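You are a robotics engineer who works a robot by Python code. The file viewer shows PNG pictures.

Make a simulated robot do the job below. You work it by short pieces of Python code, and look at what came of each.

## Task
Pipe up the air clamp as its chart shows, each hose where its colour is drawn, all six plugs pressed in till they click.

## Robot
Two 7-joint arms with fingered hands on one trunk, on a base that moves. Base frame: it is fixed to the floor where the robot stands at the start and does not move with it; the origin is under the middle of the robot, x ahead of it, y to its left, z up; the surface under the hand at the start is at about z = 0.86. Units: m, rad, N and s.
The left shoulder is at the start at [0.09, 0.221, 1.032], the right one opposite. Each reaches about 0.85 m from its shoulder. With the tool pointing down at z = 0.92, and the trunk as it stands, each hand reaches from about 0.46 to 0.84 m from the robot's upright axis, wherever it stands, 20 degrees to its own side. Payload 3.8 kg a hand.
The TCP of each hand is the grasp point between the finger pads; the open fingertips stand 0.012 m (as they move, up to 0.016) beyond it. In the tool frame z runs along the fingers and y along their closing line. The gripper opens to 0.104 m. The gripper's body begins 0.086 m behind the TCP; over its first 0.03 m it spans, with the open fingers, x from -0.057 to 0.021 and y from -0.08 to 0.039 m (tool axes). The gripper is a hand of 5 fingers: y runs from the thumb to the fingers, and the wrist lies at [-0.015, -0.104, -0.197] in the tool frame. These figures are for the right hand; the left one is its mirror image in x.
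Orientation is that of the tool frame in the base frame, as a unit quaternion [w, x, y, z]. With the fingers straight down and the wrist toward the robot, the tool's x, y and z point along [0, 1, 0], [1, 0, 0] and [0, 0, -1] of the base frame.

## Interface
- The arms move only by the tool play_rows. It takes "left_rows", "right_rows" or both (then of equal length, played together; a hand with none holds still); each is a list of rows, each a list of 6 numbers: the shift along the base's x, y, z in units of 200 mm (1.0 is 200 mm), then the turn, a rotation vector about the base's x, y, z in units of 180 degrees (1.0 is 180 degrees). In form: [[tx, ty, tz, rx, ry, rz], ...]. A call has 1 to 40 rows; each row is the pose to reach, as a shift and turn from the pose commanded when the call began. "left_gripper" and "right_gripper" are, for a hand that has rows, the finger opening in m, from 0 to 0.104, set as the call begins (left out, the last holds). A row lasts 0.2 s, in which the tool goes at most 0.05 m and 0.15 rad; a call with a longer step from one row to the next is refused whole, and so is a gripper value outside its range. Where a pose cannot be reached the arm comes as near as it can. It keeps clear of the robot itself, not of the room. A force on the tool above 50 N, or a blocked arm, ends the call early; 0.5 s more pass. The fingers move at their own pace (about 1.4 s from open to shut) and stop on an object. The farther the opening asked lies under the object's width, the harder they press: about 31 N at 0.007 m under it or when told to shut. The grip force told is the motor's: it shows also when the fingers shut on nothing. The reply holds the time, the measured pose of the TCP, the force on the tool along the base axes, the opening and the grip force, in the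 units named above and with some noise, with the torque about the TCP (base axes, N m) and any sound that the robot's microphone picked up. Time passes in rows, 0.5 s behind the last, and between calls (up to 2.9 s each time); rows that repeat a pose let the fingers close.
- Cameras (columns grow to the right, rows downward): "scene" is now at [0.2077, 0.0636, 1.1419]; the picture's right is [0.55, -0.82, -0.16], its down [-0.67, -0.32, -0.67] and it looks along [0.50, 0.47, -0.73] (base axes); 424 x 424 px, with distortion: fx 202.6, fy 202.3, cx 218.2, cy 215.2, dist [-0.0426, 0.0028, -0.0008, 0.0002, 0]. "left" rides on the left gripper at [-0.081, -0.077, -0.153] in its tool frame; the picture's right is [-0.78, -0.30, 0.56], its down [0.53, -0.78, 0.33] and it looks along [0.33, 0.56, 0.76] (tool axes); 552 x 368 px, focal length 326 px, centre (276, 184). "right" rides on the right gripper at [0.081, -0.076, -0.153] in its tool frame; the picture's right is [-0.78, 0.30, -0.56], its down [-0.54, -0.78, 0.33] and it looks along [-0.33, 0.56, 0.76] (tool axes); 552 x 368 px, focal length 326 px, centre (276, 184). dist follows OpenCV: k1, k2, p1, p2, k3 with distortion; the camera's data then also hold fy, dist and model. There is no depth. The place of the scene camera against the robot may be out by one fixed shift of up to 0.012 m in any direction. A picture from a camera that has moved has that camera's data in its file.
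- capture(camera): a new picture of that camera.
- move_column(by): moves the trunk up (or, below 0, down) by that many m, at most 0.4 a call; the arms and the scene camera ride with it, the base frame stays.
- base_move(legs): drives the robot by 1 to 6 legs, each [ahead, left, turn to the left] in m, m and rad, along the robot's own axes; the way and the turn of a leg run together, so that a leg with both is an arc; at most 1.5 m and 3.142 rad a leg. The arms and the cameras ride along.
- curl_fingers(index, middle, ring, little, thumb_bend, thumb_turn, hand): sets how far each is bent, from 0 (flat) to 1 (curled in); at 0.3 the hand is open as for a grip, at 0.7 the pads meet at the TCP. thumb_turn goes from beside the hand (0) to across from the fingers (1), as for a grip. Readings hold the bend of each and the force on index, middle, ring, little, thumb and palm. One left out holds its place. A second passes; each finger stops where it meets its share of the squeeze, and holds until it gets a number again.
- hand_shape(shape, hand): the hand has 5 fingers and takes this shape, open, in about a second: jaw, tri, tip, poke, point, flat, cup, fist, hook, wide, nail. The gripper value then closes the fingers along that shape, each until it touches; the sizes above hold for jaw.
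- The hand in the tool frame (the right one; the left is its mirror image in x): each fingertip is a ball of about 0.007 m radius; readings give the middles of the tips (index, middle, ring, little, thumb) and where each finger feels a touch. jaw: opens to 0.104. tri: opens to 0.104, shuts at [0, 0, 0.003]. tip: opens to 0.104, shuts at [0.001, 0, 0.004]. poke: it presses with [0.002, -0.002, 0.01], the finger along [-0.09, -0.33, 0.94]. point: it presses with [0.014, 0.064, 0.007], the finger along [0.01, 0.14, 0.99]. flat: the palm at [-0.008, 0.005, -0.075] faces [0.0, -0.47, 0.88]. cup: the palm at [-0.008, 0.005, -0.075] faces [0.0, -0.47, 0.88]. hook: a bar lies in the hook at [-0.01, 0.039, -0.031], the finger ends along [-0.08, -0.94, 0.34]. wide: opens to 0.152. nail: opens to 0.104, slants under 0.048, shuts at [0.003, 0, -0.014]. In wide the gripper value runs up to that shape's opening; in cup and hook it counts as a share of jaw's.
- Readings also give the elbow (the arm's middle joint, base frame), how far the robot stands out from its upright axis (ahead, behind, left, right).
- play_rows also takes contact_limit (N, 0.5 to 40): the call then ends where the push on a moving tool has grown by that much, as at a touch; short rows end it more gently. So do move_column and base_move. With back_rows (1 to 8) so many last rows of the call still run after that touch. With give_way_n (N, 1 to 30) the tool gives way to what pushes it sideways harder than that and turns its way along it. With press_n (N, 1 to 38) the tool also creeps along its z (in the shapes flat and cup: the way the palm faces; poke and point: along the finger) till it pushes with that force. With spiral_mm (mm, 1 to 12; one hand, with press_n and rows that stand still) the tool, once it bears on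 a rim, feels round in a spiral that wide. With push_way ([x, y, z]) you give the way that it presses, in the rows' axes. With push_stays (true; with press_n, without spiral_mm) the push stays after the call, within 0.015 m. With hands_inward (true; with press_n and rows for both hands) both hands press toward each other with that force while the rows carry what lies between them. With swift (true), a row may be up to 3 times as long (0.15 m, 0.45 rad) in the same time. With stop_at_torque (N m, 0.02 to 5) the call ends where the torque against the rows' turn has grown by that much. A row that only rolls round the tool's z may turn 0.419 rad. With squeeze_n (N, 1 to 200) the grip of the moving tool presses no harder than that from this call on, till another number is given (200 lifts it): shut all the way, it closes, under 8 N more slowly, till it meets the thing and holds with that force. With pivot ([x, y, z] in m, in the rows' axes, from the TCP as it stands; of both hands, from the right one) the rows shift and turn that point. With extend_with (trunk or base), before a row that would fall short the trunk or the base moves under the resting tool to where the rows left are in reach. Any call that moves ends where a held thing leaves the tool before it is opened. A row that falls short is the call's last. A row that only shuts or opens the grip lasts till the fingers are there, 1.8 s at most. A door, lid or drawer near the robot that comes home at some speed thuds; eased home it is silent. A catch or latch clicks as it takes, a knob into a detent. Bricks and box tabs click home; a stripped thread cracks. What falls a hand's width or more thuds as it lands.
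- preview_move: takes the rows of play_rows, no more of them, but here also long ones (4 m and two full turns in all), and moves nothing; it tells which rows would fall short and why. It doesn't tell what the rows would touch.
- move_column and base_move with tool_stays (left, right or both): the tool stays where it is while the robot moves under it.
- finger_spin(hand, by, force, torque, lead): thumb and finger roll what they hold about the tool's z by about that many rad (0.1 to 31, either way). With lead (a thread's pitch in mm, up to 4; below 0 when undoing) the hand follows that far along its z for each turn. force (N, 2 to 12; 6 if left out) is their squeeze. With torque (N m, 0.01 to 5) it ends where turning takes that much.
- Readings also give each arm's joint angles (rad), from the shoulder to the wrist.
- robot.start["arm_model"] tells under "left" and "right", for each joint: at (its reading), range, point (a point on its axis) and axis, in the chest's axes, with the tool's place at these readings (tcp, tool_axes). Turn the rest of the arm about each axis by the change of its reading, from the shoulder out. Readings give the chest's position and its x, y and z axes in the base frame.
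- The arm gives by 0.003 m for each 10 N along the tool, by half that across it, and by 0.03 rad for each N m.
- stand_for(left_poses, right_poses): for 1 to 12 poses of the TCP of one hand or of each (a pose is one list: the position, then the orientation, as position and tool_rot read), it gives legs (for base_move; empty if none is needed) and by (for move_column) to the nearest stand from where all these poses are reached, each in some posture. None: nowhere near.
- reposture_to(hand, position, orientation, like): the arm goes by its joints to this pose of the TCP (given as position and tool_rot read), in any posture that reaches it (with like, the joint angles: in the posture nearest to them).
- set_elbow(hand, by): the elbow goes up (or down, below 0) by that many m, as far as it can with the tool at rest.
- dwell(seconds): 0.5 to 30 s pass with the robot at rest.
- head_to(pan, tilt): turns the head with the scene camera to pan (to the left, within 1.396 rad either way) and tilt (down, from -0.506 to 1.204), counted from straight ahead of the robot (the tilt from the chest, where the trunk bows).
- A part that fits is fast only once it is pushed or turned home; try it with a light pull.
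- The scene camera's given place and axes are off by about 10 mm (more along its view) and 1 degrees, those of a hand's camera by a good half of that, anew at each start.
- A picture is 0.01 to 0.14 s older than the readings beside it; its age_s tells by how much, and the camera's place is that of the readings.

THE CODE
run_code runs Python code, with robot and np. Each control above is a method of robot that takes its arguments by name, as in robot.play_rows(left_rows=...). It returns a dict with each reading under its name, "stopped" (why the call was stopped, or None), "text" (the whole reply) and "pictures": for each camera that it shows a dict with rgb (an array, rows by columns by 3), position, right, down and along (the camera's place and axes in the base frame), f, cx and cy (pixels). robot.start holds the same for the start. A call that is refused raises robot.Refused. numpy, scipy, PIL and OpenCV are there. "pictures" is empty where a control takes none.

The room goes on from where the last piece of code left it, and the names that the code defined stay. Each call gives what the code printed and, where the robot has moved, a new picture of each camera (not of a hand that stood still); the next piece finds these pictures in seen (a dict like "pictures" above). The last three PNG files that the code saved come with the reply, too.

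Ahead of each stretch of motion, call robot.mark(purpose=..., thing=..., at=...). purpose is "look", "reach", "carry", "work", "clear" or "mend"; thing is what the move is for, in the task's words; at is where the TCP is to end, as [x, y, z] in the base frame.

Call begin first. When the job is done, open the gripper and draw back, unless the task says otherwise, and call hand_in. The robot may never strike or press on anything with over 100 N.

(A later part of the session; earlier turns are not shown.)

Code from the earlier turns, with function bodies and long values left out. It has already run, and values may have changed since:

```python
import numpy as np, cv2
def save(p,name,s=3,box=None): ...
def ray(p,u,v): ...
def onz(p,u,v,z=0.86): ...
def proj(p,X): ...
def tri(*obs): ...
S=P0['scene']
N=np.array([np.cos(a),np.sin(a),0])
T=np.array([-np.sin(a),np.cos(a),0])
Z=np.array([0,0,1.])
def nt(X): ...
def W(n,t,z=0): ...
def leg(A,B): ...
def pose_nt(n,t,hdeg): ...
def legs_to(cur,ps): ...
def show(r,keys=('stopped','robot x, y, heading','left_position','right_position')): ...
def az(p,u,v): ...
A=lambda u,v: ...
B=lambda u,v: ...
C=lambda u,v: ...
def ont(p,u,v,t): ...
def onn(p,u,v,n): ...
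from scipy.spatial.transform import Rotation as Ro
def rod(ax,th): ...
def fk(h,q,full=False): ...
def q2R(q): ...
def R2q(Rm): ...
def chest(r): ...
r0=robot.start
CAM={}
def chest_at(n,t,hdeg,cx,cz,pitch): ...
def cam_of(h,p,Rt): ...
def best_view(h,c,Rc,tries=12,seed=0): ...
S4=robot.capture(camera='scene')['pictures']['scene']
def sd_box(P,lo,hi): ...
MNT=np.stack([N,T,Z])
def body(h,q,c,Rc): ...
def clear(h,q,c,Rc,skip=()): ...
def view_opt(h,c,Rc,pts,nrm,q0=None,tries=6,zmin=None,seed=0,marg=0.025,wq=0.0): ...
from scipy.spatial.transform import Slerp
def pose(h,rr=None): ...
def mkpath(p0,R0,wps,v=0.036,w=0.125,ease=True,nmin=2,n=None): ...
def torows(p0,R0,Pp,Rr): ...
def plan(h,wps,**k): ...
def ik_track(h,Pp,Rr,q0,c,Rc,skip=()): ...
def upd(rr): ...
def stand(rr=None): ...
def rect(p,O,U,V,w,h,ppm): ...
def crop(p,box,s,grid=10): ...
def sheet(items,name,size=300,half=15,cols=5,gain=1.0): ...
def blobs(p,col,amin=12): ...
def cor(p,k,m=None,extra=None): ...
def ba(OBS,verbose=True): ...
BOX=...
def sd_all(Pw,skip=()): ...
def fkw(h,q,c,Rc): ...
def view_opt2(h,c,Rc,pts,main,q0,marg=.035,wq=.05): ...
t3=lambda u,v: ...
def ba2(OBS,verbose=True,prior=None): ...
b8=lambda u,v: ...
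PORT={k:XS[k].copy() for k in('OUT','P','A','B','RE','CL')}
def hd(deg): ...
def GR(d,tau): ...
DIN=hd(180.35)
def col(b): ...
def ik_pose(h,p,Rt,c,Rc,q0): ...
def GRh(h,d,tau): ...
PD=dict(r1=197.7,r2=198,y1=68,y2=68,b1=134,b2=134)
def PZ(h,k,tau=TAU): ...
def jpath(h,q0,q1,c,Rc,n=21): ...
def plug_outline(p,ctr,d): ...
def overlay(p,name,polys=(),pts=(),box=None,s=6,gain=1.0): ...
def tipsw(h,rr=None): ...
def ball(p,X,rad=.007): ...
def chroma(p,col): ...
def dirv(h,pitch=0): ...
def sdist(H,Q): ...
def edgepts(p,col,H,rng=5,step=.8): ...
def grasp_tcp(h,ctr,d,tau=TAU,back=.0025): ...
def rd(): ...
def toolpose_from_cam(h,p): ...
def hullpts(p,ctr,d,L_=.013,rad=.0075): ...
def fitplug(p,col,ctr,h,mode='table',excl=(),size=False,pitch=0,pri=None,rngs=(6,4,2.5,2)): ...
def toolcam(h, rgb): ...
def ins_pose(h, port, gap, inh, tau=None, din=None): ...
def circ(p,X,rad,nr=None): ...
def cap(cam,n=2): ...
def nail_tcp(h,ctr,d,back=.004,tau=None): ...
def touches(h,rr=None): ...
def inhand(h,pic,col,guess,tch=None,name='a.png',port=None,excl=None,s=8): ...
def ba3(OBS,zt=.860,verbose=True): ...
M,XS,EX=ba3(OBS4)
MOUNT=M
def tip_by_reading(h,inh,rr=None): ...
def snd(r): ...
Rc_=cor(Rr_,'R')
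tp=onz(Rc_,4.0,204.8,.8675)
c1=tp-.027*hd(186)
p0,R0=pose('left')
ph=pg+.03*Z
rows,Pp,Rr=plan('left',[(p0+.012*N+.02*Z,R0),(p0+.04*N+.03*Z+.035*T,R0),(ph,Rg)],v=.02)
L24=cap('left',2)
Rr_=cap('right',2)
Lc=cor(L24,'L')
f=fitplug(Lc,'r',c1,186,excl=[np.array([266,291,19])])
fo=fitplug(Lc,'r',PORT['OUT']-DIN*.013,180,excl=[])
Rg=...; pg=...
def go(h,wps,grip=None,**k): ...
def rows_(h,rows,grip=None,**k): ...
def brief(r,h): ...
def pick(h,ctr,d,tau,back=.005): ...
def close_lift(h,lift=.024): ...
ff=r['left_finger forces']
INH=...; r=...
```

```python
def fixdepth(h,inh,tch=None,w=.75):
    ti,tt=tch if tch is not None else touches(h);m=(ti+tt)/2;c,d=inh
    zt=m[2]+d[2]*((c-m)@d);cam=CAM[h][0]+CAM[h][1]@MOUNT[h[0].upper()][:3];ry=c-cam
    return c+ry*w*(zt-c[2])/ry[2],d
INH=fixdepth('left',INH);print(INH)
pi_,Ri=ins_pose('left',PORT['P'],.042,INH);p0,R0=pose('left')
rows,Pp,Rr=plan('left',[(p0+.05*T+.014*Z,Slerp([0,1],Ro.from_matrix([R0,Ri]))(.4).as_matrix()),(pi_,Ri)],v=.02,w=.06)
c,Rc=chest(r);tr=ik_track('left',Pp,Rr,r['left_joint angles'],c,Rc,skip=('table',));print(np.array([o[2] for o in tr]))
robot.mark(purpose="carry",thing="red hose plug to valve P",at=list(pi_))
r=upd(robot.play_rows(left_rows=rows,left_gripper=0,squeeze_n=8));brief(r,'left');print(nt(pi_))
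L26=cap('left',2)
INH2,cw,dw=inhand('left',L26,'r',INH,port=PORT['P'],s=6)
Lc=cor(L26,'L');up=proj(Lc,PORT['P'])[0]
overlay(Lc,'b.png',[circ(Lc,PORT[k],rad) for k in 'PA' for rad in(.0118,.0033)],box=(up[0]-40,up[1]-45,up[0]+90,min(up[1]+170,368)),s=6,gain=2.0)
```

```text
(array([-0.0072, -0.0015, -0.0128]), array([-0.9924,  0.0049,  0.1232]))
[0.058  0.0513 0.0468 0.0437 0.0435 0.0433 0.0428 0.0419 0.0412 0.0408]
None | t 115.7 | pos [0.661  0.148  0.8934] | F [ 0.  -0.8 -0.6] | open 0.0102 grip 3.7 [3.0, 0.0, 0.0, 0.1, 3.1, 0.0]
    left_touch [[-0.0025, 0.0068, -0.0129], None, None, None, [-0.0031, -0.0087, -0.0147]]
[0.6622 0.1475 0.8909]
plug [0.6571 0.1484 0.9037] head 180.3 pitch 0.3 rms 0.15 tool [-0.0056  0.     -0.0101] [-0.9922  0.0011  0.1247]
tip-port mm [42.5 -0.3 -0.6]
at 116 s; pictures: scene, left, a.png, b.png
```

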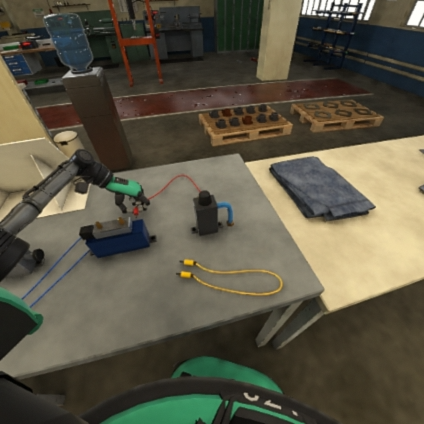

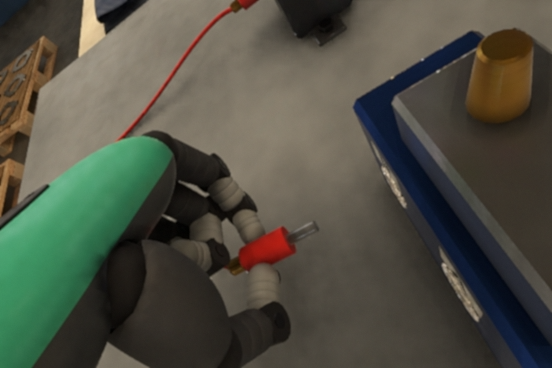

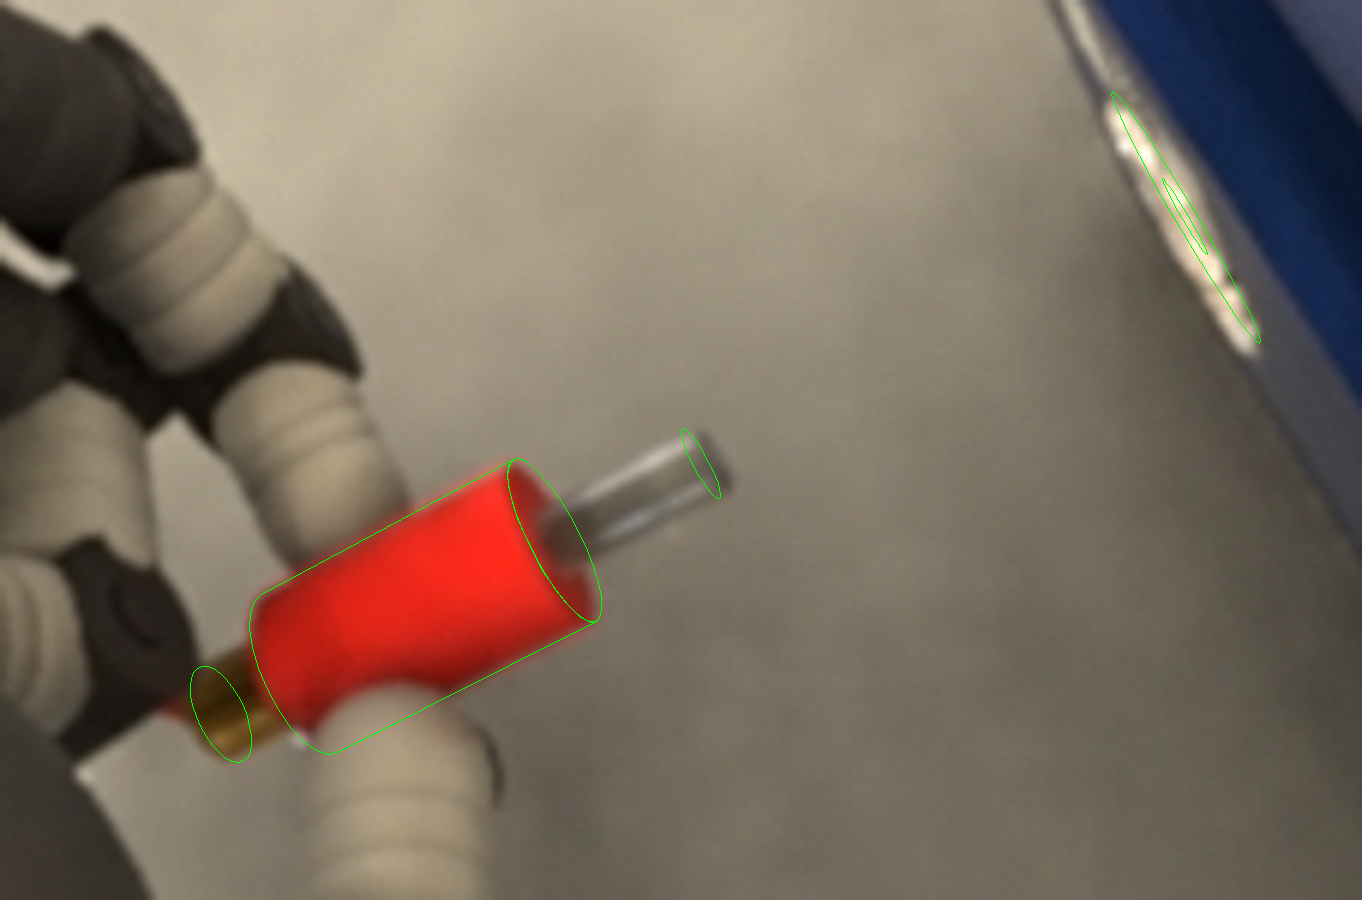

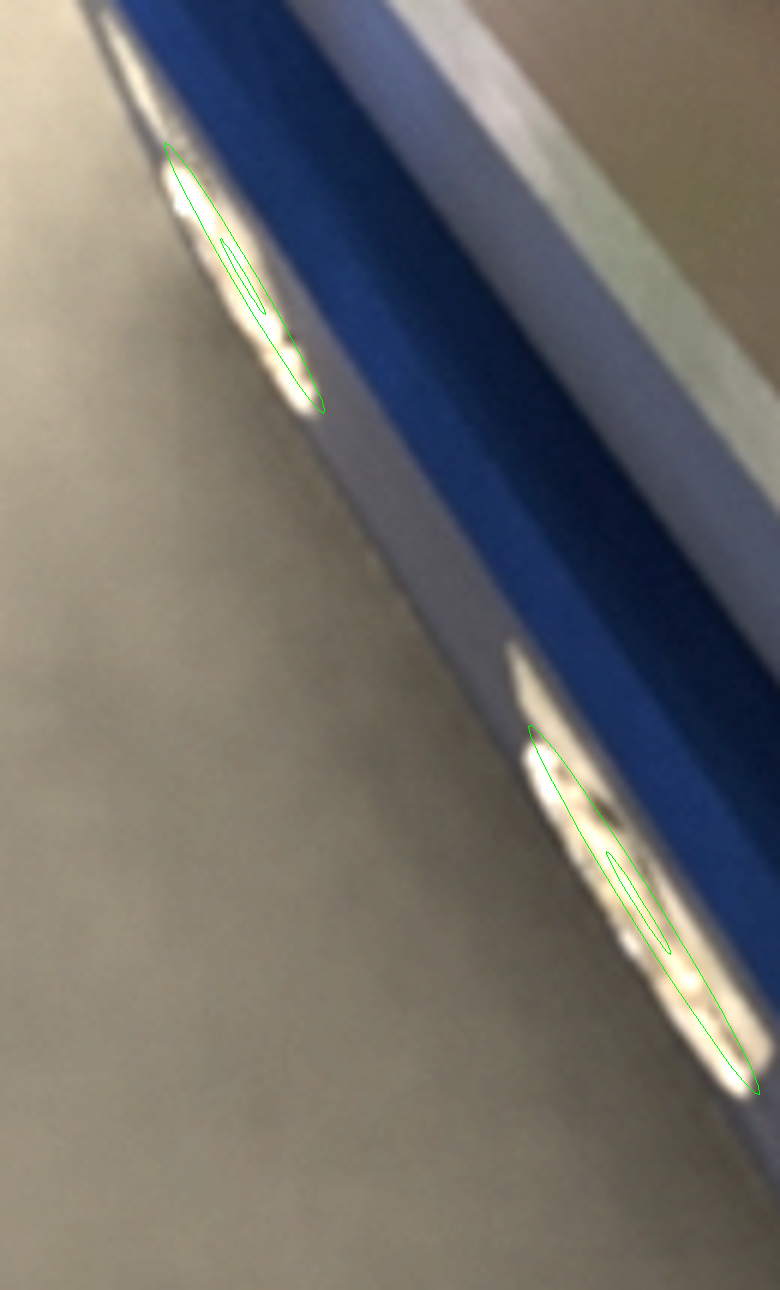

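```python
def approach(h,port,inh,lat=None,depth=.007,lim=2.8,gain=1.0):
    e=port-tip_by_reading(h,inh);gap=e@DIN
    lat=(e-gap*DIN)*gain if lat is None else lat;print('gap',gap,'lat',nt(lat)*1000)
    steps=list(np.arange(.005,gap-.004,.005))+list(np.arange(gap-.003,gap+depth+1e-4,.0015))
    rr=rows_(h,[lat*min(1,(i+1)/2)+DIN*s for i,s in enumerate(steps)],contact_limit=lim);print('tip-port',nt(tip_by_reading(h,inh)-port)*1000);return rr
INH=fixdepth('left',INH2)
robot.mark(purpose="work",thing="red hose plug into valve P",at=list(pose('left')[0]+DIN*.056))
r=approach('left',PORT['P'],INH,lat=-.0013*Z-.0005*T)
L27=cap('left',2);save(L27,'a.png',7,box=(190,170,380,340))
```

```text
gap 0.04107013273646921 lat [ 0.  -0.5 -1.3]
stopped in row 13 (left hand): the force on the tool changed by as much as was asked; the commanded pose now lies on the row's line, as far along as the tool got | t 118.8 | pos [0.6187 0.1447 0.8912] | F [-0.2 -0.  -0.4] | open 0.0085 grip 6.2 [4.7, 0.0, 0.0, 0.0, 4.8, 0.0]
    left_touch [[-0.0042, 0.0046, -0.0135], None, None, None, [-0.0037, -0.009, -0.0154]]
tip-port [-1.1752 -2.7995  0.3239]
at 119 s; pictures: scene, left, a.png
```

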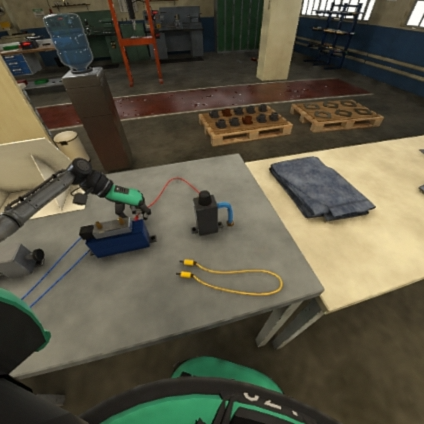

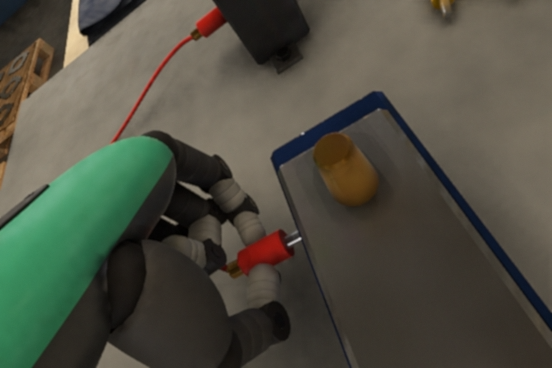

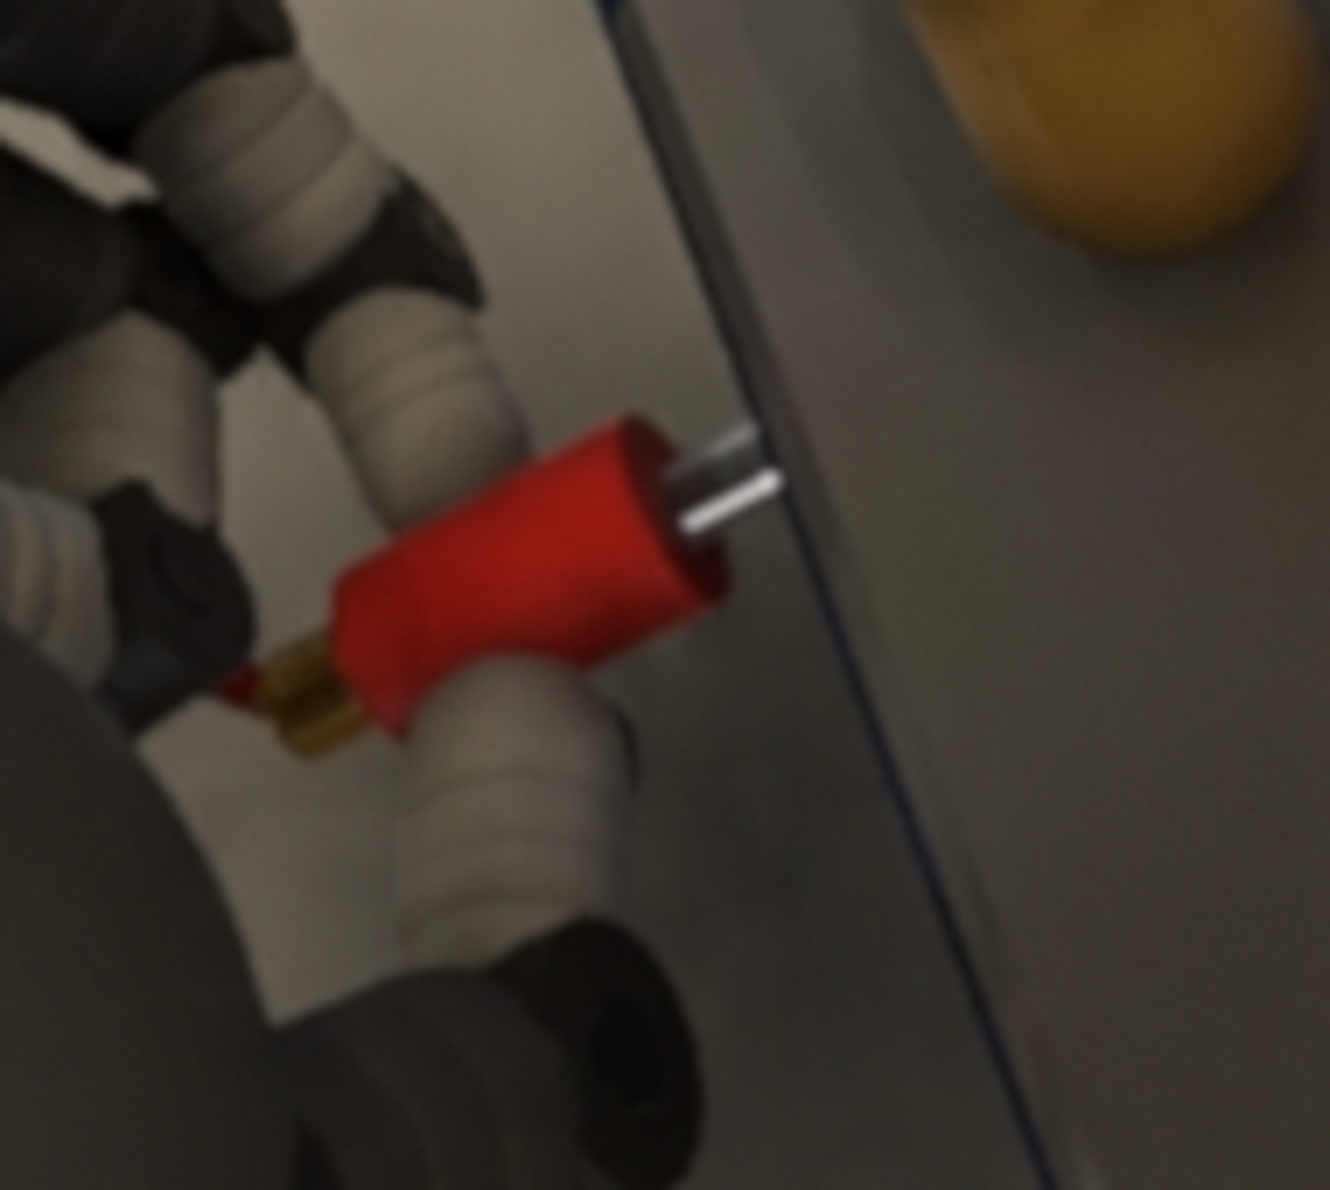

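```python
INH2,cw,dw=inhand('left',L27,'r',INH,port=PORT['P'],s=7)
INH=fixdepth('left',INH2);print(INH)
pT,RT=toolpose_from_cam('left',L27);print(nt(pT),nt(pT+RT@(INH[0]+.027*INH[1])-PORT['P'])*1000,nt(tip_by_reading('left',INH)-PORT['P'])*1000, nt(pose('left')[1]@INH[1]))
```

```text
plug [0.6164 0.1466 0.9031] head 179.1 pitch 4.7 rms 0.12 tool [-0.0047 -0.0014 -0.011 ] [-0.9986 -0.0193  0.0503]
tip-port mm [ 1.9 -1.5  0.9]
(array([-0.0062, -0.0027, -0.0136]), array([-0.9986, -0.0193,  0.0503]))
[0.6197 0.1452 0.8916] [ 0.7515 -0.2372  3.5788] [-0.1822 -0.8031  3.2109] [-0.9965  0.0149  0.0823]
at 119 s; pictures: a.png
```

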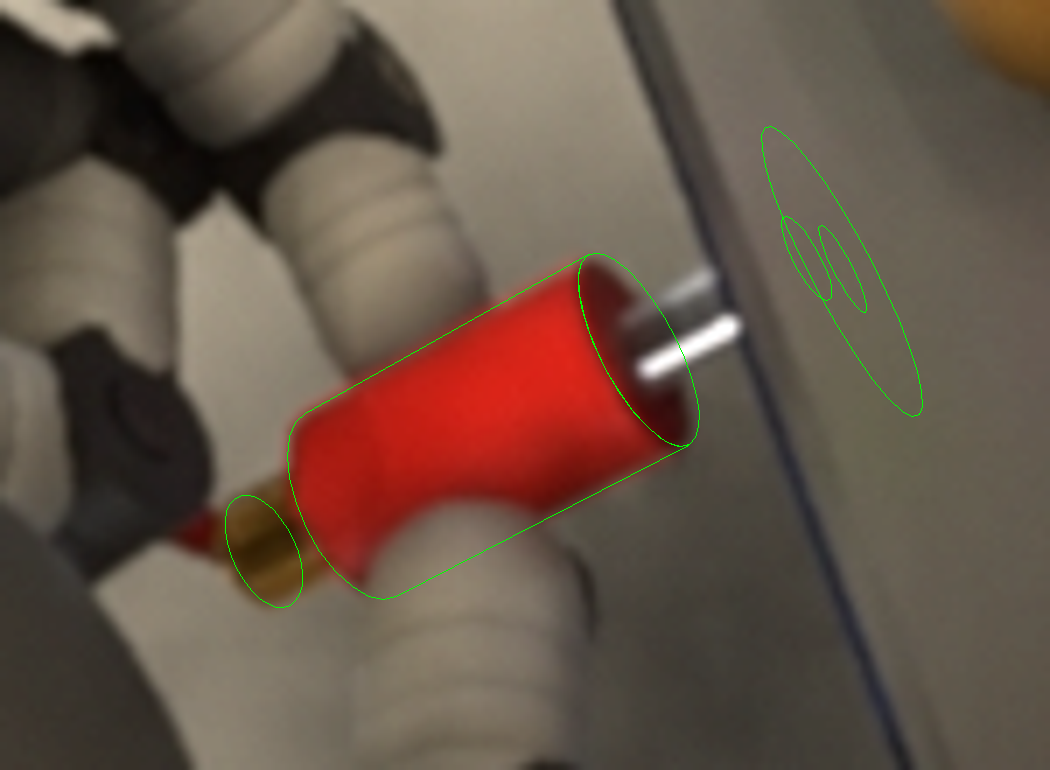

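```python
lat=.0015*T-.0018*Z
r=rows_('left',[lat-DIN*.001]*2+[lat+DIN*s for s in np.arange(.001,.009,.001)],contact_limit=3.0);print('tip-port',nt(tip_by_reading('left',INH)-PORT['P'])*1000)
L27=cap('left',2);INH2,cw,dw=inhand('left',L27,'r',INH,port=PORT['P'],s=7)
```

```text
stopped in row 10 (left hand): the force on the tool changed by as much as was asked; the commanded pose now lies on the row's line, as far along as the tool got | t 121.3 | pos [0.6146 0.1482 0.89  ] | F [ 2.3 -0.7 -0.1] | open 0.0083 grip 6.7 [6.1, 0.0, 0.0, 0.0, 5.4, 0.0]
    left_touch [[-0.0039, 0.0057, -0.0142], None, None, None, [-0.0025, -0.0087, -0.0144]]
tip-port [-4.395   2.8385  1.8296]
plug [0.6117 0.1494 0.9022] head 181.4 pitch 4.9 rms 0.15 tool [-0.004  -0.0008 -0.0113] [-0.9991  0.0201  0.0381]
tip-port mm [-2.8  0.2  0. ]
at 121 s; pictures: scene, left, a.png
```

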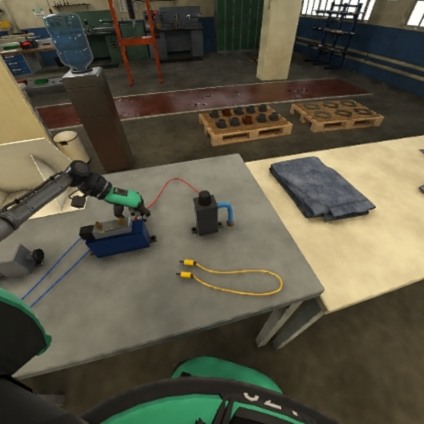

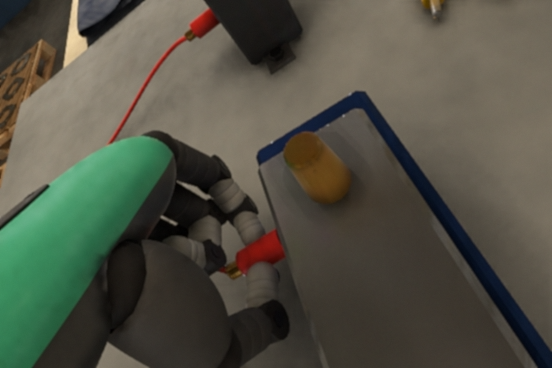

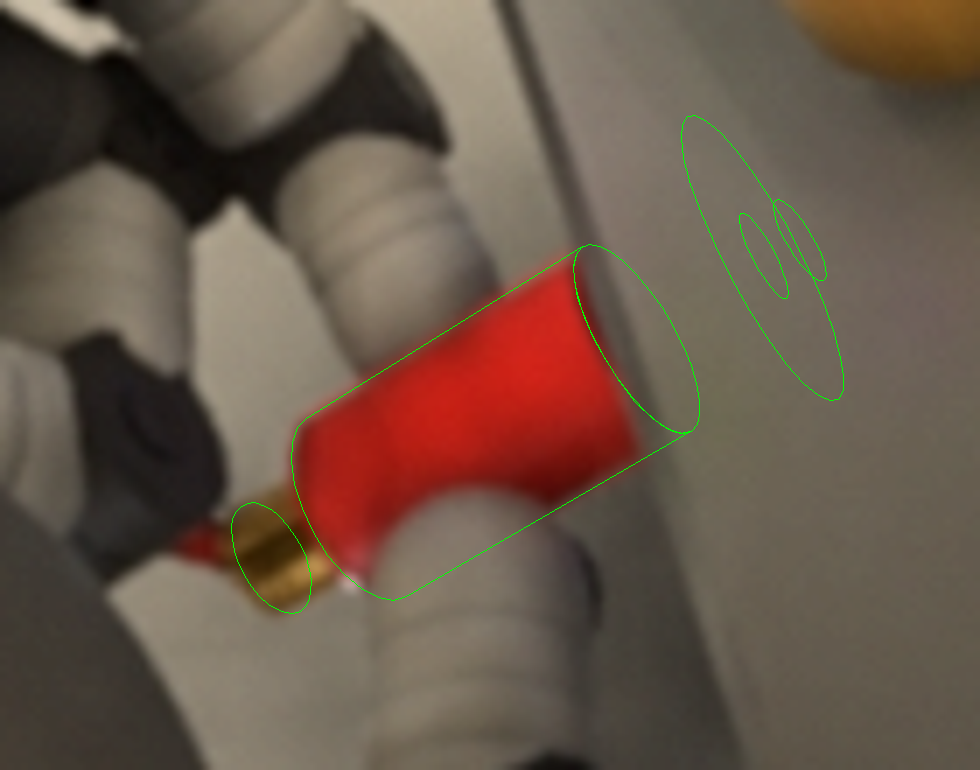

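```python
def depth(h,port,inh): return (tip_by_reading(h,inh)-port)@DIN*1000
def press_home(h,port,inh,lat=np.zeros(3)):
    d0=depth(h,port,inh)
    rr=rows_(h,[lat+DIN*.001*i for i in range(1,6)],grip=0,squeeze_n=16,press_n=8,push_way=list(DIN));d1=depth(h,port,inh);print('depth',d0,d1)
    if 'heard' not in rr:
        if d1-d0<3.0: return rr,False
        rr=rows_(h,[np.zeros(3)]*9,grip=0,squeeze_n=24,press_n=17,push_way=list(DIN));print('depth',depth(h,port,inh),rr[h+'_torque'])
    return rr,'heard' in rr
def pull(h,port,inh):
    rr=rows_(h,[-DIN*.005]*6,press_n=6,push_way=list(-DIN));print('pull depth',depth(h,port,inh),'mean F',MNT@np.array(rr.get(h+'_mean force',[0,0,0])));return rr
r,ok=press_home('left',PORT['P'],INH)
if ok: r=pull('left',PORT['P'],INH)
```

```text
None | t 122.5 | pos [0.6092 0.1462 0.888 ] | F [6.5 0.2 0. ] | open 0.0079 grip 16.6 [13.5, 0.1, 0.1, 0.0, 13.2, 0.0]
    left_touch [[-0.0031, 0.0061, -0.0144], None, None, None, [-0.0014, -0.008, -0.0159]]
depth 4.377575181230593 9.857683710272585
None | t 124.5 | pos [0.6014 0.1471 0.8895] | F [13.7 -0.2  1.6] | open 0.0068 grip 23.8 [21.4, 0.1, 0.1, 0.0, 21.3, 0.0]
    left_mean force [10.47, 2.84, 0.08]
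    left_touch [[-0.0039, 0.0051, -0.0139], None, None, None, [-0.0025, -0.008, -0.0162]]
    heard snap
depth 17.66679472763266 [-0.05, 0.21, 0.05]
None | t 126.0 | pos [0.6043 0.1483 0.8906] | F [-7.   1.2  2.3] | open 0.0066 grip 23.9 [22.2, 0.0, 0.0, 0.0, 22.9, 0.0]
    left_mean force [-7.8, -3.05, 1.69]
    left_touch [[-0.0042, 0.0058, -0.0136], None, None, None, [-0.0037, -0.0093, -0.0145]]
pull depth 14.709724423017565 mean F [-8.3717  0.2402  1.69  ]
at 126 s; pictures: scene, left
```

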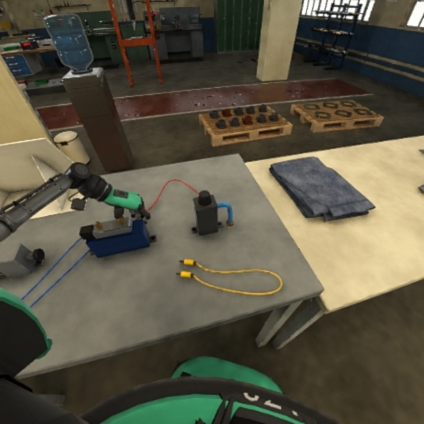

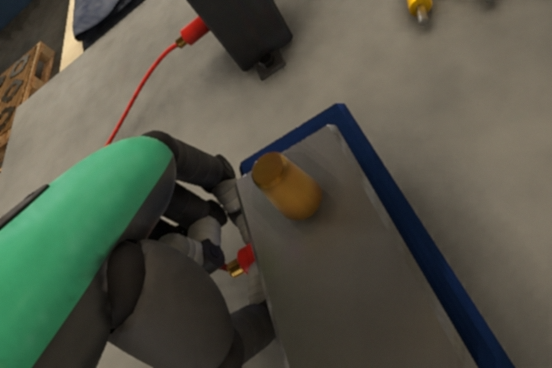

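```python
S4c=cor(S4,'S');print('neighbour chart',nt(onz(S4c,157/3,650/3,.86)),nt(onz(S4c,80/3,790/3,.86)))
st=stand();hb=hd(st[2]);lb=hd(st[2]+90)
park=W(st[0],st[1],1.22)+.36*hb+.30*lb
robot.mark(purpose="clear",thing="red hose plug in P",at=list(park))
r=rows_('left',[DIN*.001]*3,grip=.024)
p0,R0=pose('left')
Rp=Ro.from_rotvec(lb*-.35).as_matrix()@GRh('left',hd(205),0)
wps=[(p0+.012*N+.025*Z,R0),(p0+.03*N+.12*Z,R0),(park,Rp)]
rows,Pp,Rr=plan('left',wps)
c,Rc=chest(r);tr=ik_track('left',Pp,Rr,r['left_joint angles'],c,Rc,skip=('table',));print(np.array([o[2] for o in tr]),tr[-1][0],nt(park))
pv=robot.preview_move(left_rows=rows);print(pv['text'][:200])
if 'every row' in pv['text']:
    r=upd(robot.play_rows(left_rows=rows));brief(r,'left');print(r['left_joint angles'],r['stands out'],nt(r['left_elbow']))
```

```text
neighbour chart [0.5823 1.0114 0.86  ] [0.3875 1.0054 0.86  ]
None | t 128.3 | pos [0.6063 0.1479 0.8885] | F [-0.2 -0.5  0.4] | open 0.0249 grip 0.0 [0.0, 0.0, 0.1, 0.0, 0.0, 0.0]
    left_mean force [-0.14, -0.2, -0.37]
[0.016  0.0259 0.0405 0.0498 0.0599 0.0751 0.0942 0.1164 0.1409 0.1646
 0.1896 0.2095 0.2186] [ 0.8678  2.2514 -0.6271  2.4161  2.2619 -0.5056 -0.4444] [0.4926 0.0973 1.22  ]
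every row is in reach
left fingertips at the last pose, as now bent (base frame): [[0.424, 0.268, 1.239], [0.403, 0.293, 1.265], [0.409, 0.307, 1.277], [0.412, 0.317, 1.284], [0.395, 0.294, 1.229]]
None | t 131.4 | pos [0.4937 0.098  1.2219] | F [ 0.1 -0.6 -0.5] | open 0.0247 grip 0.1 [0.0, 0.0, 0.0, 0.0, 0.0, 0.0]
[0.829, 2.286, -0.607, 2.416, 2.323, -0.475, -0.487] [0.557, 0.338, 0.529, 0.35] [0.1717 0.4562 1.4162]
at 131 s; pictures: scene, left
```

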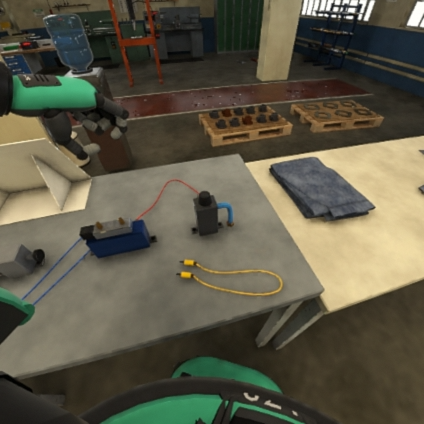

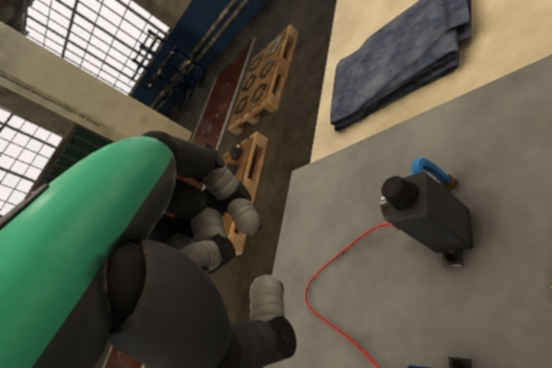

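```python
BOX['nb']=([.37,1.0,.8],[.62,1.45,1.13])
def port_pose(h,k,gap,roll=0,tau=9):
    R1=GRh(h,DIN,tau);R1=Ro.from_rotvec(DIN*np.radians(roll)).as_matrix()@R1
    q=np.array([.006*(1 if h=='right' else -1),0,-.0135]);return PORT[k]-DIN*(gap+.027)-R1@q,R1
print(nt(port_pose('right','A',0,20)[1][:,1]))
PD.update(b1=137,b2=137,y1=68.5,y2=68.5)
poses={k:nail_tcp('right',XS[k],hd(PD[k]),tau=9) for k in('b1','b2','y1','y2')}
for k,ro in(('A',20),('B',20),('RE',0),('CL',0)):
    poses[k]=port_pose('right',k,-.016,ro);poses[k+'0']=port_pose('right',k,.045,ro)
qs=np.array([1.2,.8,-1.1,1.4,1.5,-1.2,-.3])
for st,b in [((.03,.44,15),.12),((.03,.44,22),.12),((.0,.46,18),.08),((.05,.42,20),.16)]:
    c,Rc=chest_at(*st,*col(b));print(st,b)
    for k,(p,Rt) in poses.items():
        q,e,mg,cl=ik_pose('right',p,Rt,c,Rc,qs);print('  ',k,q.round(2),round(e,4),round(mg,2),round(cl,3),nt(c+Rc@fk('right',q,True)[2][3]).round(2))
```

```text
[-0.0057  0.9397 -0.342 ]
(0.03, 0.44, 15) 0.12
   b1 [ 1.01  0.76 -1.31  2.28  0.61 -1.18  0.97] 0.0 0.23 0.095 [0.36 0.11 1.02]
   b2 [ 0.93  0.86 -1.28  2.41  0.56 -1.19  0.98] 0.0001 0.1 0.093 [0.34 0.09 1.02]
   y1 [ 0.94  2.25 -1.57  2.24  0.6  -0.3   1.55] 0.0 0.28 0.203 [ 0.1  -0.03  1.28]
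   y2 [ 0.96  2.34 -1.66  2.35  0.38 -0.3   1.72] 0.0001 0.16 0.208 [ 0.07 -0.02  1.29]
   A [ 1.45  1.15 -1.36  1.39  1.8  -1.49 -1.03] 0.0 0.52 0.089 [0.35 0.03 1.13]
   A0 [ 1.52  0.92 -1.4   0.99  1.79 -1.55 -1.19] 0.0 0.46 0.094 [0.39 0.09 1.13]
   B [ 1.47  1.07 -1.38  1.42  1.78 -1.46 -0.92] 0.0 0.55 0.088 [0.36 0.05 1.13]
   B0 [ 1.52  0.85 -1.4   1.02  1.77 -1.52 -1.09] 0.0 0.49 0.092 [0.4  0.1  1.13]
   RE [ 1.28  0.6  -1.1   1.29  1.71 -1.27 -0.74] 0.0 0.74 0.05 [0.41 0.16 1.07]
   RE0 [ 1.37  0.4  -1.07  0.85  1.71 -1.36 -0.96] 0.0 0.65 0.059 [0.42 0.22 1.08]
   CL [ 1.4   0.15 -1.16  0.86  1.63 -1.21 -0.72] 0.0 0.55 0.089 [0.42 0.3  1.08]
   CL0 [ 1.55 -0.12 -1.21  0.2   1.81 -1.25 -1.08] 0.0123 0.17 0.121 [0.4  0.38 1.13]
(0.03, 0.44, 22) 0.12
   b1 [ 0.93  0.91 -1.24  2.37  0.57 -1.18  1.04] 0.0 0.14 0.097 [0.38 0.11 1.03]
   b2 [ 0.84  1.01 -1.22  2.49  0.51 -1.18  1.06] 0.0016 0.02 0.107 [0.37 0.09 1.03]
   y1 [ 0.22  2.4  -1.41  2.24  2.17  0.42  0.33] 0.0001 0.17 0.223 [0.24 0.05 1.36]
   y2 [ 0.98  2.49 -1.81  2.35  0.14 -0.21  1.93] 0.0001 0.07 0.211 [0.09 0.01 1.3 ]
   A [ 1.28  1.36 -1.21  1.5   1.81 -1.46 -1.02] 0.0 0.54 0.09 [0.35 0.03 1.14]
   A0 [ 1.45  1.15 -1.34  1.14  1.81 -1.53 -1.15] 0.0 0.48 0.096 [0.39 0.07 1.13]
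   B [ 1.34  1.28 -1.27  1.54  1.79 -1.44 -0.91] 0.0 0.57 0.089 [0.37 0.04 1.13]
   B0 [ 1.46  1.09 -1.35  1.19  1.79 -1.5  -1.05] 0.0 0.51 0.093 [0.4  0.09 1.13]
   RE [ 1.2   0.81 -1.04  1.44  1.73 -1.23 -0.69] 0.0 0.77 0.05 [0.42 0.15 1.07]
   RE0 [ 1.29  0.64 -1.03  1.07  1.73 -1.33 -0.87] 0.0 0.68 0.051 [0.44 0.2  1.07]
   CL [ 1.33  0.38 -1.11  1.09  1.6  -1.2  -0.61] 0.0 0.78 0.061 [0.44 0.28 1.07]
   CL0 [ 1.44  0.14 -1.02  0.53  1.61 -1.29 -0.92] 0.0001 0.49 0.097 [0.44 0.35 1.1 ]
(0.0, 0.46, 18) 0.08
   b1 [ 1.19  0.95 -1.28  2.38  0.79 -1.16  0.98] 0.0 0.13 0.097 [0.36 0.11 1.02]
   b2 [ 1.15  1.05 -1.27  2.49  0.77 -1.14  1.  ] 0.0042 0.02 0.104 [0.34 0.09 1.03]
   y1 [-0.45  0.43  1.16  2.18  0.91 -1.39  0.22] 0.0 0.33 0.103 [0.04 0.09 0.91]
   y2 [-0.5   0.3   1.21  2.3   0.94 -1.41  0.18] 0.0 0.22 0.117 [0.01 0.11 0.91]
   A [ 1.61  1.23 -1.4   1.33  1.84 -1.58 -1.09] 0.0 0.43 0.082 [0.34 0.06 1.11]
   A0 [ 1.68  0.98 -1.45  0.9   1.82 -1.63 -1.26] 0.0 0.37 0.082 [0.38 0.12 1.11]
   B [ 1.62  1.16 -1.41  1.38  1.83 -1.55 -0.97] 0.0 0.46 0.082 [0.35 0.07 1.1 ]
   B0 [ 1.67  0.92 -1.44  0.96  1.82 -1.6  -1.15] 0.0 0.4 0.082 [0.39 0.13 1.11]
   RE [ 1.48  0.76 -1.23  1.32  1.89 -1.27 -0.75] 0.0 0.74 0.049 [0.4  0.17 1.06]
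   RE0 [ 1.5   0.53 -1.11  0.88  1.81 -1.41 -0.95] 0.0 0.59 0.05 [0.42 0.23 1.06]
   CL [ 1.49  0.3  -1.13  0.97  1.67 -1.28 -0.67] 0.0 0.71 0.072 [0.42 0.3  1.05]
   CL0 [ 1.66 -0.03 -1.08  0.2   1.71 -1.36 -1.08] 0.0054 0.17 0.116 [0.4  0.39 1.1 ]
(0.05, 0.42, 20) 0.16
   b1 [ 0.74  0.74 -1.23  2.23  0.43 -1.17  0.97] 0.0 0.28 0.1 [0.37 0.11 1.02]
   b2 [ 0.63  0.82 -1.19  2.35  0.36 -1.19  0.98] 0.0 0.16 0.098 [0.35 0.09 1.02]
   y1 [ 0.99  2.24 -1.83  2.25  0.1  -0.35  1.98] 0.0 0.26 0.21 [ 0.13 -0.05  1.3 ]
   y2 [ 0.97  2.32 -1.91  2.35 -0.12 -0.37  2.14] 0.0001 0.16 0.214 [ 0.11 -0.04  1.31]
   A [ 1.16  1.25 -1.21  1.49  1.75 -1.38 -0.98] 0.0 0.62 0.096 [0.36 0.01 1.16]
   A0 [ 1.3   1.05 -1.29  1.13  1.75 -1.45 -1.12] 0.0 0.56 0.104 [0.4  0.06 1.15]
   B [ 1.21  1.17 -1.26  1.52  1.72 -1.37 -0.87] 0.0 0.64 0.094 [0.38 0.03 1.15]
   B0 [ 1.32  0.97 -1.31  1.16  1.73 -1.43 -1.03] 0.0 0.58 0.103 [0.41 0.08 1.15]
   RE [ 1.09  0.66 -1.04  1.35  1.63 -1.2  -0.71] 0.0 0.81 0.059 [0.42 0.15 1.08]
   RE0 [ 1.2   0.49 -1.01  0.95  1.65 -1.28 -0.92] 0.0 0.72 0.065 [0.44 0.2  1.1 ]
   CL [ 1.25  0.22 -1.13  0.91  1.56 -1.14 -0.69] 0.0 0.62 0.089 [0.43 0.29 1.1 ]
   CL0 [ 1.43 -0.07 -1.18  0.2   1.78 -1.18 -1.09] 0.0078 0.17 0.128 [0.42 0.37 1.15]
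at 131 s; pictures: none, as the robot has not moved
```

```python
Sx=cap('scene',3);im=(255*(Sx['rgb']/255.)**.6).astype(np.uint8);save(im,'a.png',7,box=(130,320,330,424))
im=(255*(S['rgb']/255.)**.6).astype(np.uint8);save(im,'b.png',7,box=(150,340,350,424))
```

```text
at 131 s; pictures: a.png, b.png
```

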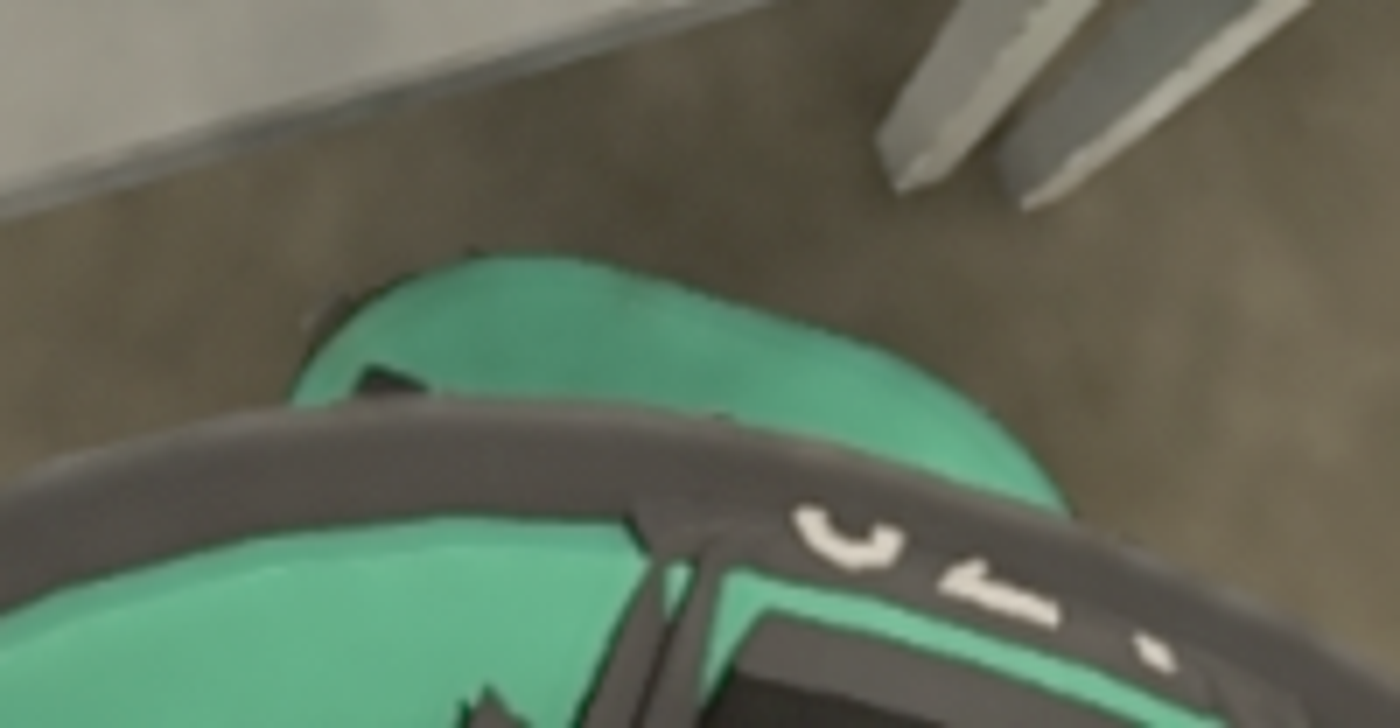

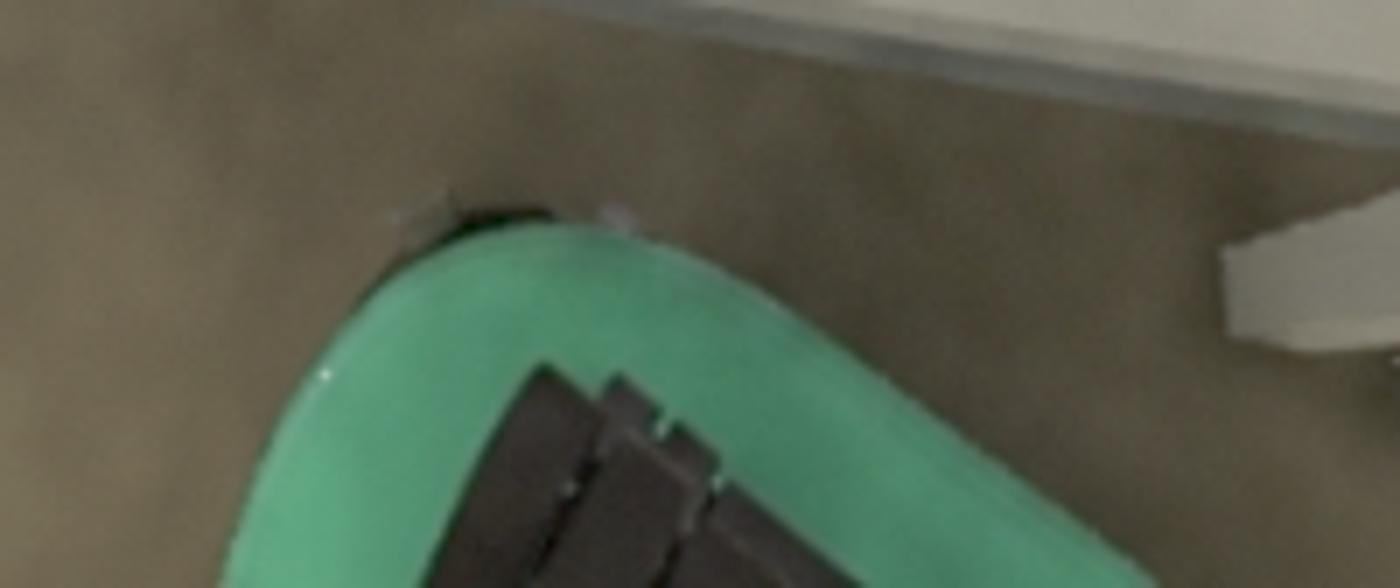

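```python
Sc=cor(Sx,'S');x0=r['robot x, y, heading'];Rb=rod([0,0,1],x0[2])
for z in (.1,.2,.3):
    out=[]
    for u,v in [(292,405),(305,315),(390,290),(520,255),(700,290),(880,348),(990,410),(1072,517)]:
        b=Rb.T@(onz(Sc,130+u/7,320+v/7,z)-[x0[0],x0[1],0]);out.append((round(np.hypot(*b[:2]),2),int(np.degrees(np.arctan2(b[1],b[0])))))
    print(z,[(float(a_),b_) for a_,b_ in out])
print('leg',nt(onz(Sc,130+898/7,320+192/7,0)),nt(onz(Sc,130+878/7,320+140/7,0)),nt(onz(Sc,130+938/7,320+182/7,0)),'left leg',nt(onz(S4c,468/3,1040/3,0)),nt(onz(S4c,447/3,1048/3,0)))
```

```text
0.1 [(0.31, 70), (0.34, 63), (0.31, 53), (0.29, 34), (0.25, 5), (0.27, -24), (0.3, -40), (0.32, -54)]
0.2 [(0.29, 69), (0.32, 62), (0.29, 52), (0.27, 34), (0.24, 5), (0.26, -23), (0.28, -38), (0.29, -53)]
0.3 [(0.27, 68), (0.3, 60), (0.28, 51), (0.26, 33), (0.23, 6), (0.24, -21), (0.26, -37), (0.27, -51)]
leg [ 0.2915 -0.2741  0.    ] [ 0.3326 -0.2721  0.    ] [ 0.2894 -0.3094  0.    ] left leg [0.294  0.8074 0.    ] [0.2835 0.8477 0.    ]
at 131 s; pictures: none, as the robot has not moved
```

```python
robot.mark(purpose="reach",thing="blue hose plug",at=list(XS['b2']))
r=upd(robot.base_move(legs=legs_to(r['robot x, y, heading'],[pose_nt(0.05,0.455,20)])))
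show(r,('stopped','cut short'));print(stand())
r=upd(robot.move_column(by=-0.065));show(r,('stopped','chest position','chest axes'))
r=upd(robot.head_to(pan=-0.45,tilt=0.75))
c,Rc=chest(r);qR=np.array(r['right_joint angles']);print(qR,nt(r['right_position']),nt(r['left_position']))
for k,(p,Rt) in poses.items():
    q,e,mg,cl=ik_pose('right',p,Rt,c,Rc,qs);print('  ',k,q.round(2),round(e,4),round(mg,2),round(cl,3),nt(c+Rc@fk('right',q,True)[2][3]).round(2))
S11=cap('scene',2);save(S11,'s.png',3);R11=cap('right',2)
```

```text
stopped None
cut short None
[ 0.0464  0.4805 19.2843]
stopped None
chest position [-0.1484, 0.4608, 1.2086]
chest axes [[0.734, 0.6741, -0.0827], [-0.6764, 0.7365, -0.0003], [0.0607, 0.0562, 0.9966]]
[ 2.306  0.141 -1.347  1.178 -1.653  1.778 -2.115] [0.4872 0.6827 1.3593] [0.2927 0.8891 1.158 ]
   b1 [ 0.6   0.95 -1.1   2.34  0.5  -1.07  0.88] 0.0 0.18 0.121 [0.33 0.11 1.05]
   b2 [ 0.46  1.05 -1.04  2.45  0.43 -1.05  0.9 ] 0.0001 0.06 0.132 [0.31 0.08 1.06]
   y1 [ 0.09  2.22 -1.37  2.06  2.12  0.42  0.34] 0.0 0.35 0.223 [0.24 0.05 1.36]
   y2 [ 0.1   2.25 -1.46  2.17  2.13  0.52  0.29] 0.0 0.31 0.226 [0.24 0.06 1.37]
   A [ 1.13  1.29 -1.19  1.37  1.79 -1.43 -1.15] 0.0 0.58 0.096 [0.34 0.06 1.16]
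   A0 [ 1.29  1.06 -1.29  0.97  1.77 -1.5  -1.29] 0.0 0.51 0.103 [0.39 0.11 1.15]
   B [ 1.17  1.23 -1.23  1.43  1.76 -1.4  -1.03] 0.0 0.6 0.095 [0.35 0.08 1.16]
   B0 [ 1.3   1.01 -1.3   1.04  1.75 -1.47 -1.18] 0.0 0.53 0.103 [0.39 0.13 1.15]
   RE [ 1.04  0.78 -1.    1.37  1.7  -1.24 -0.81] 0.0 0.77 0.062 [0.4  0.17 1.09]
   RE0 [ 1.16  0.6  -1.    0.98  1.71 -1.33 -1.  ] 0.0 0.68 0.068 [0.42 0.23 1.1 ]
   CL [ 1.18  0.38 -1.09  1.07  1.58 -1.19 -0.71] 0.0 0.78 0.089 [0.42 0.29 1.09]
   CL0 [ 1.32  0.11 -0.98  0.44  1.58 -1.27 -1.05] 0.0001 0.41 0.12 [0.42 0.37 1.13]
at 138 s; pictures: scene, right, left, s.png
```

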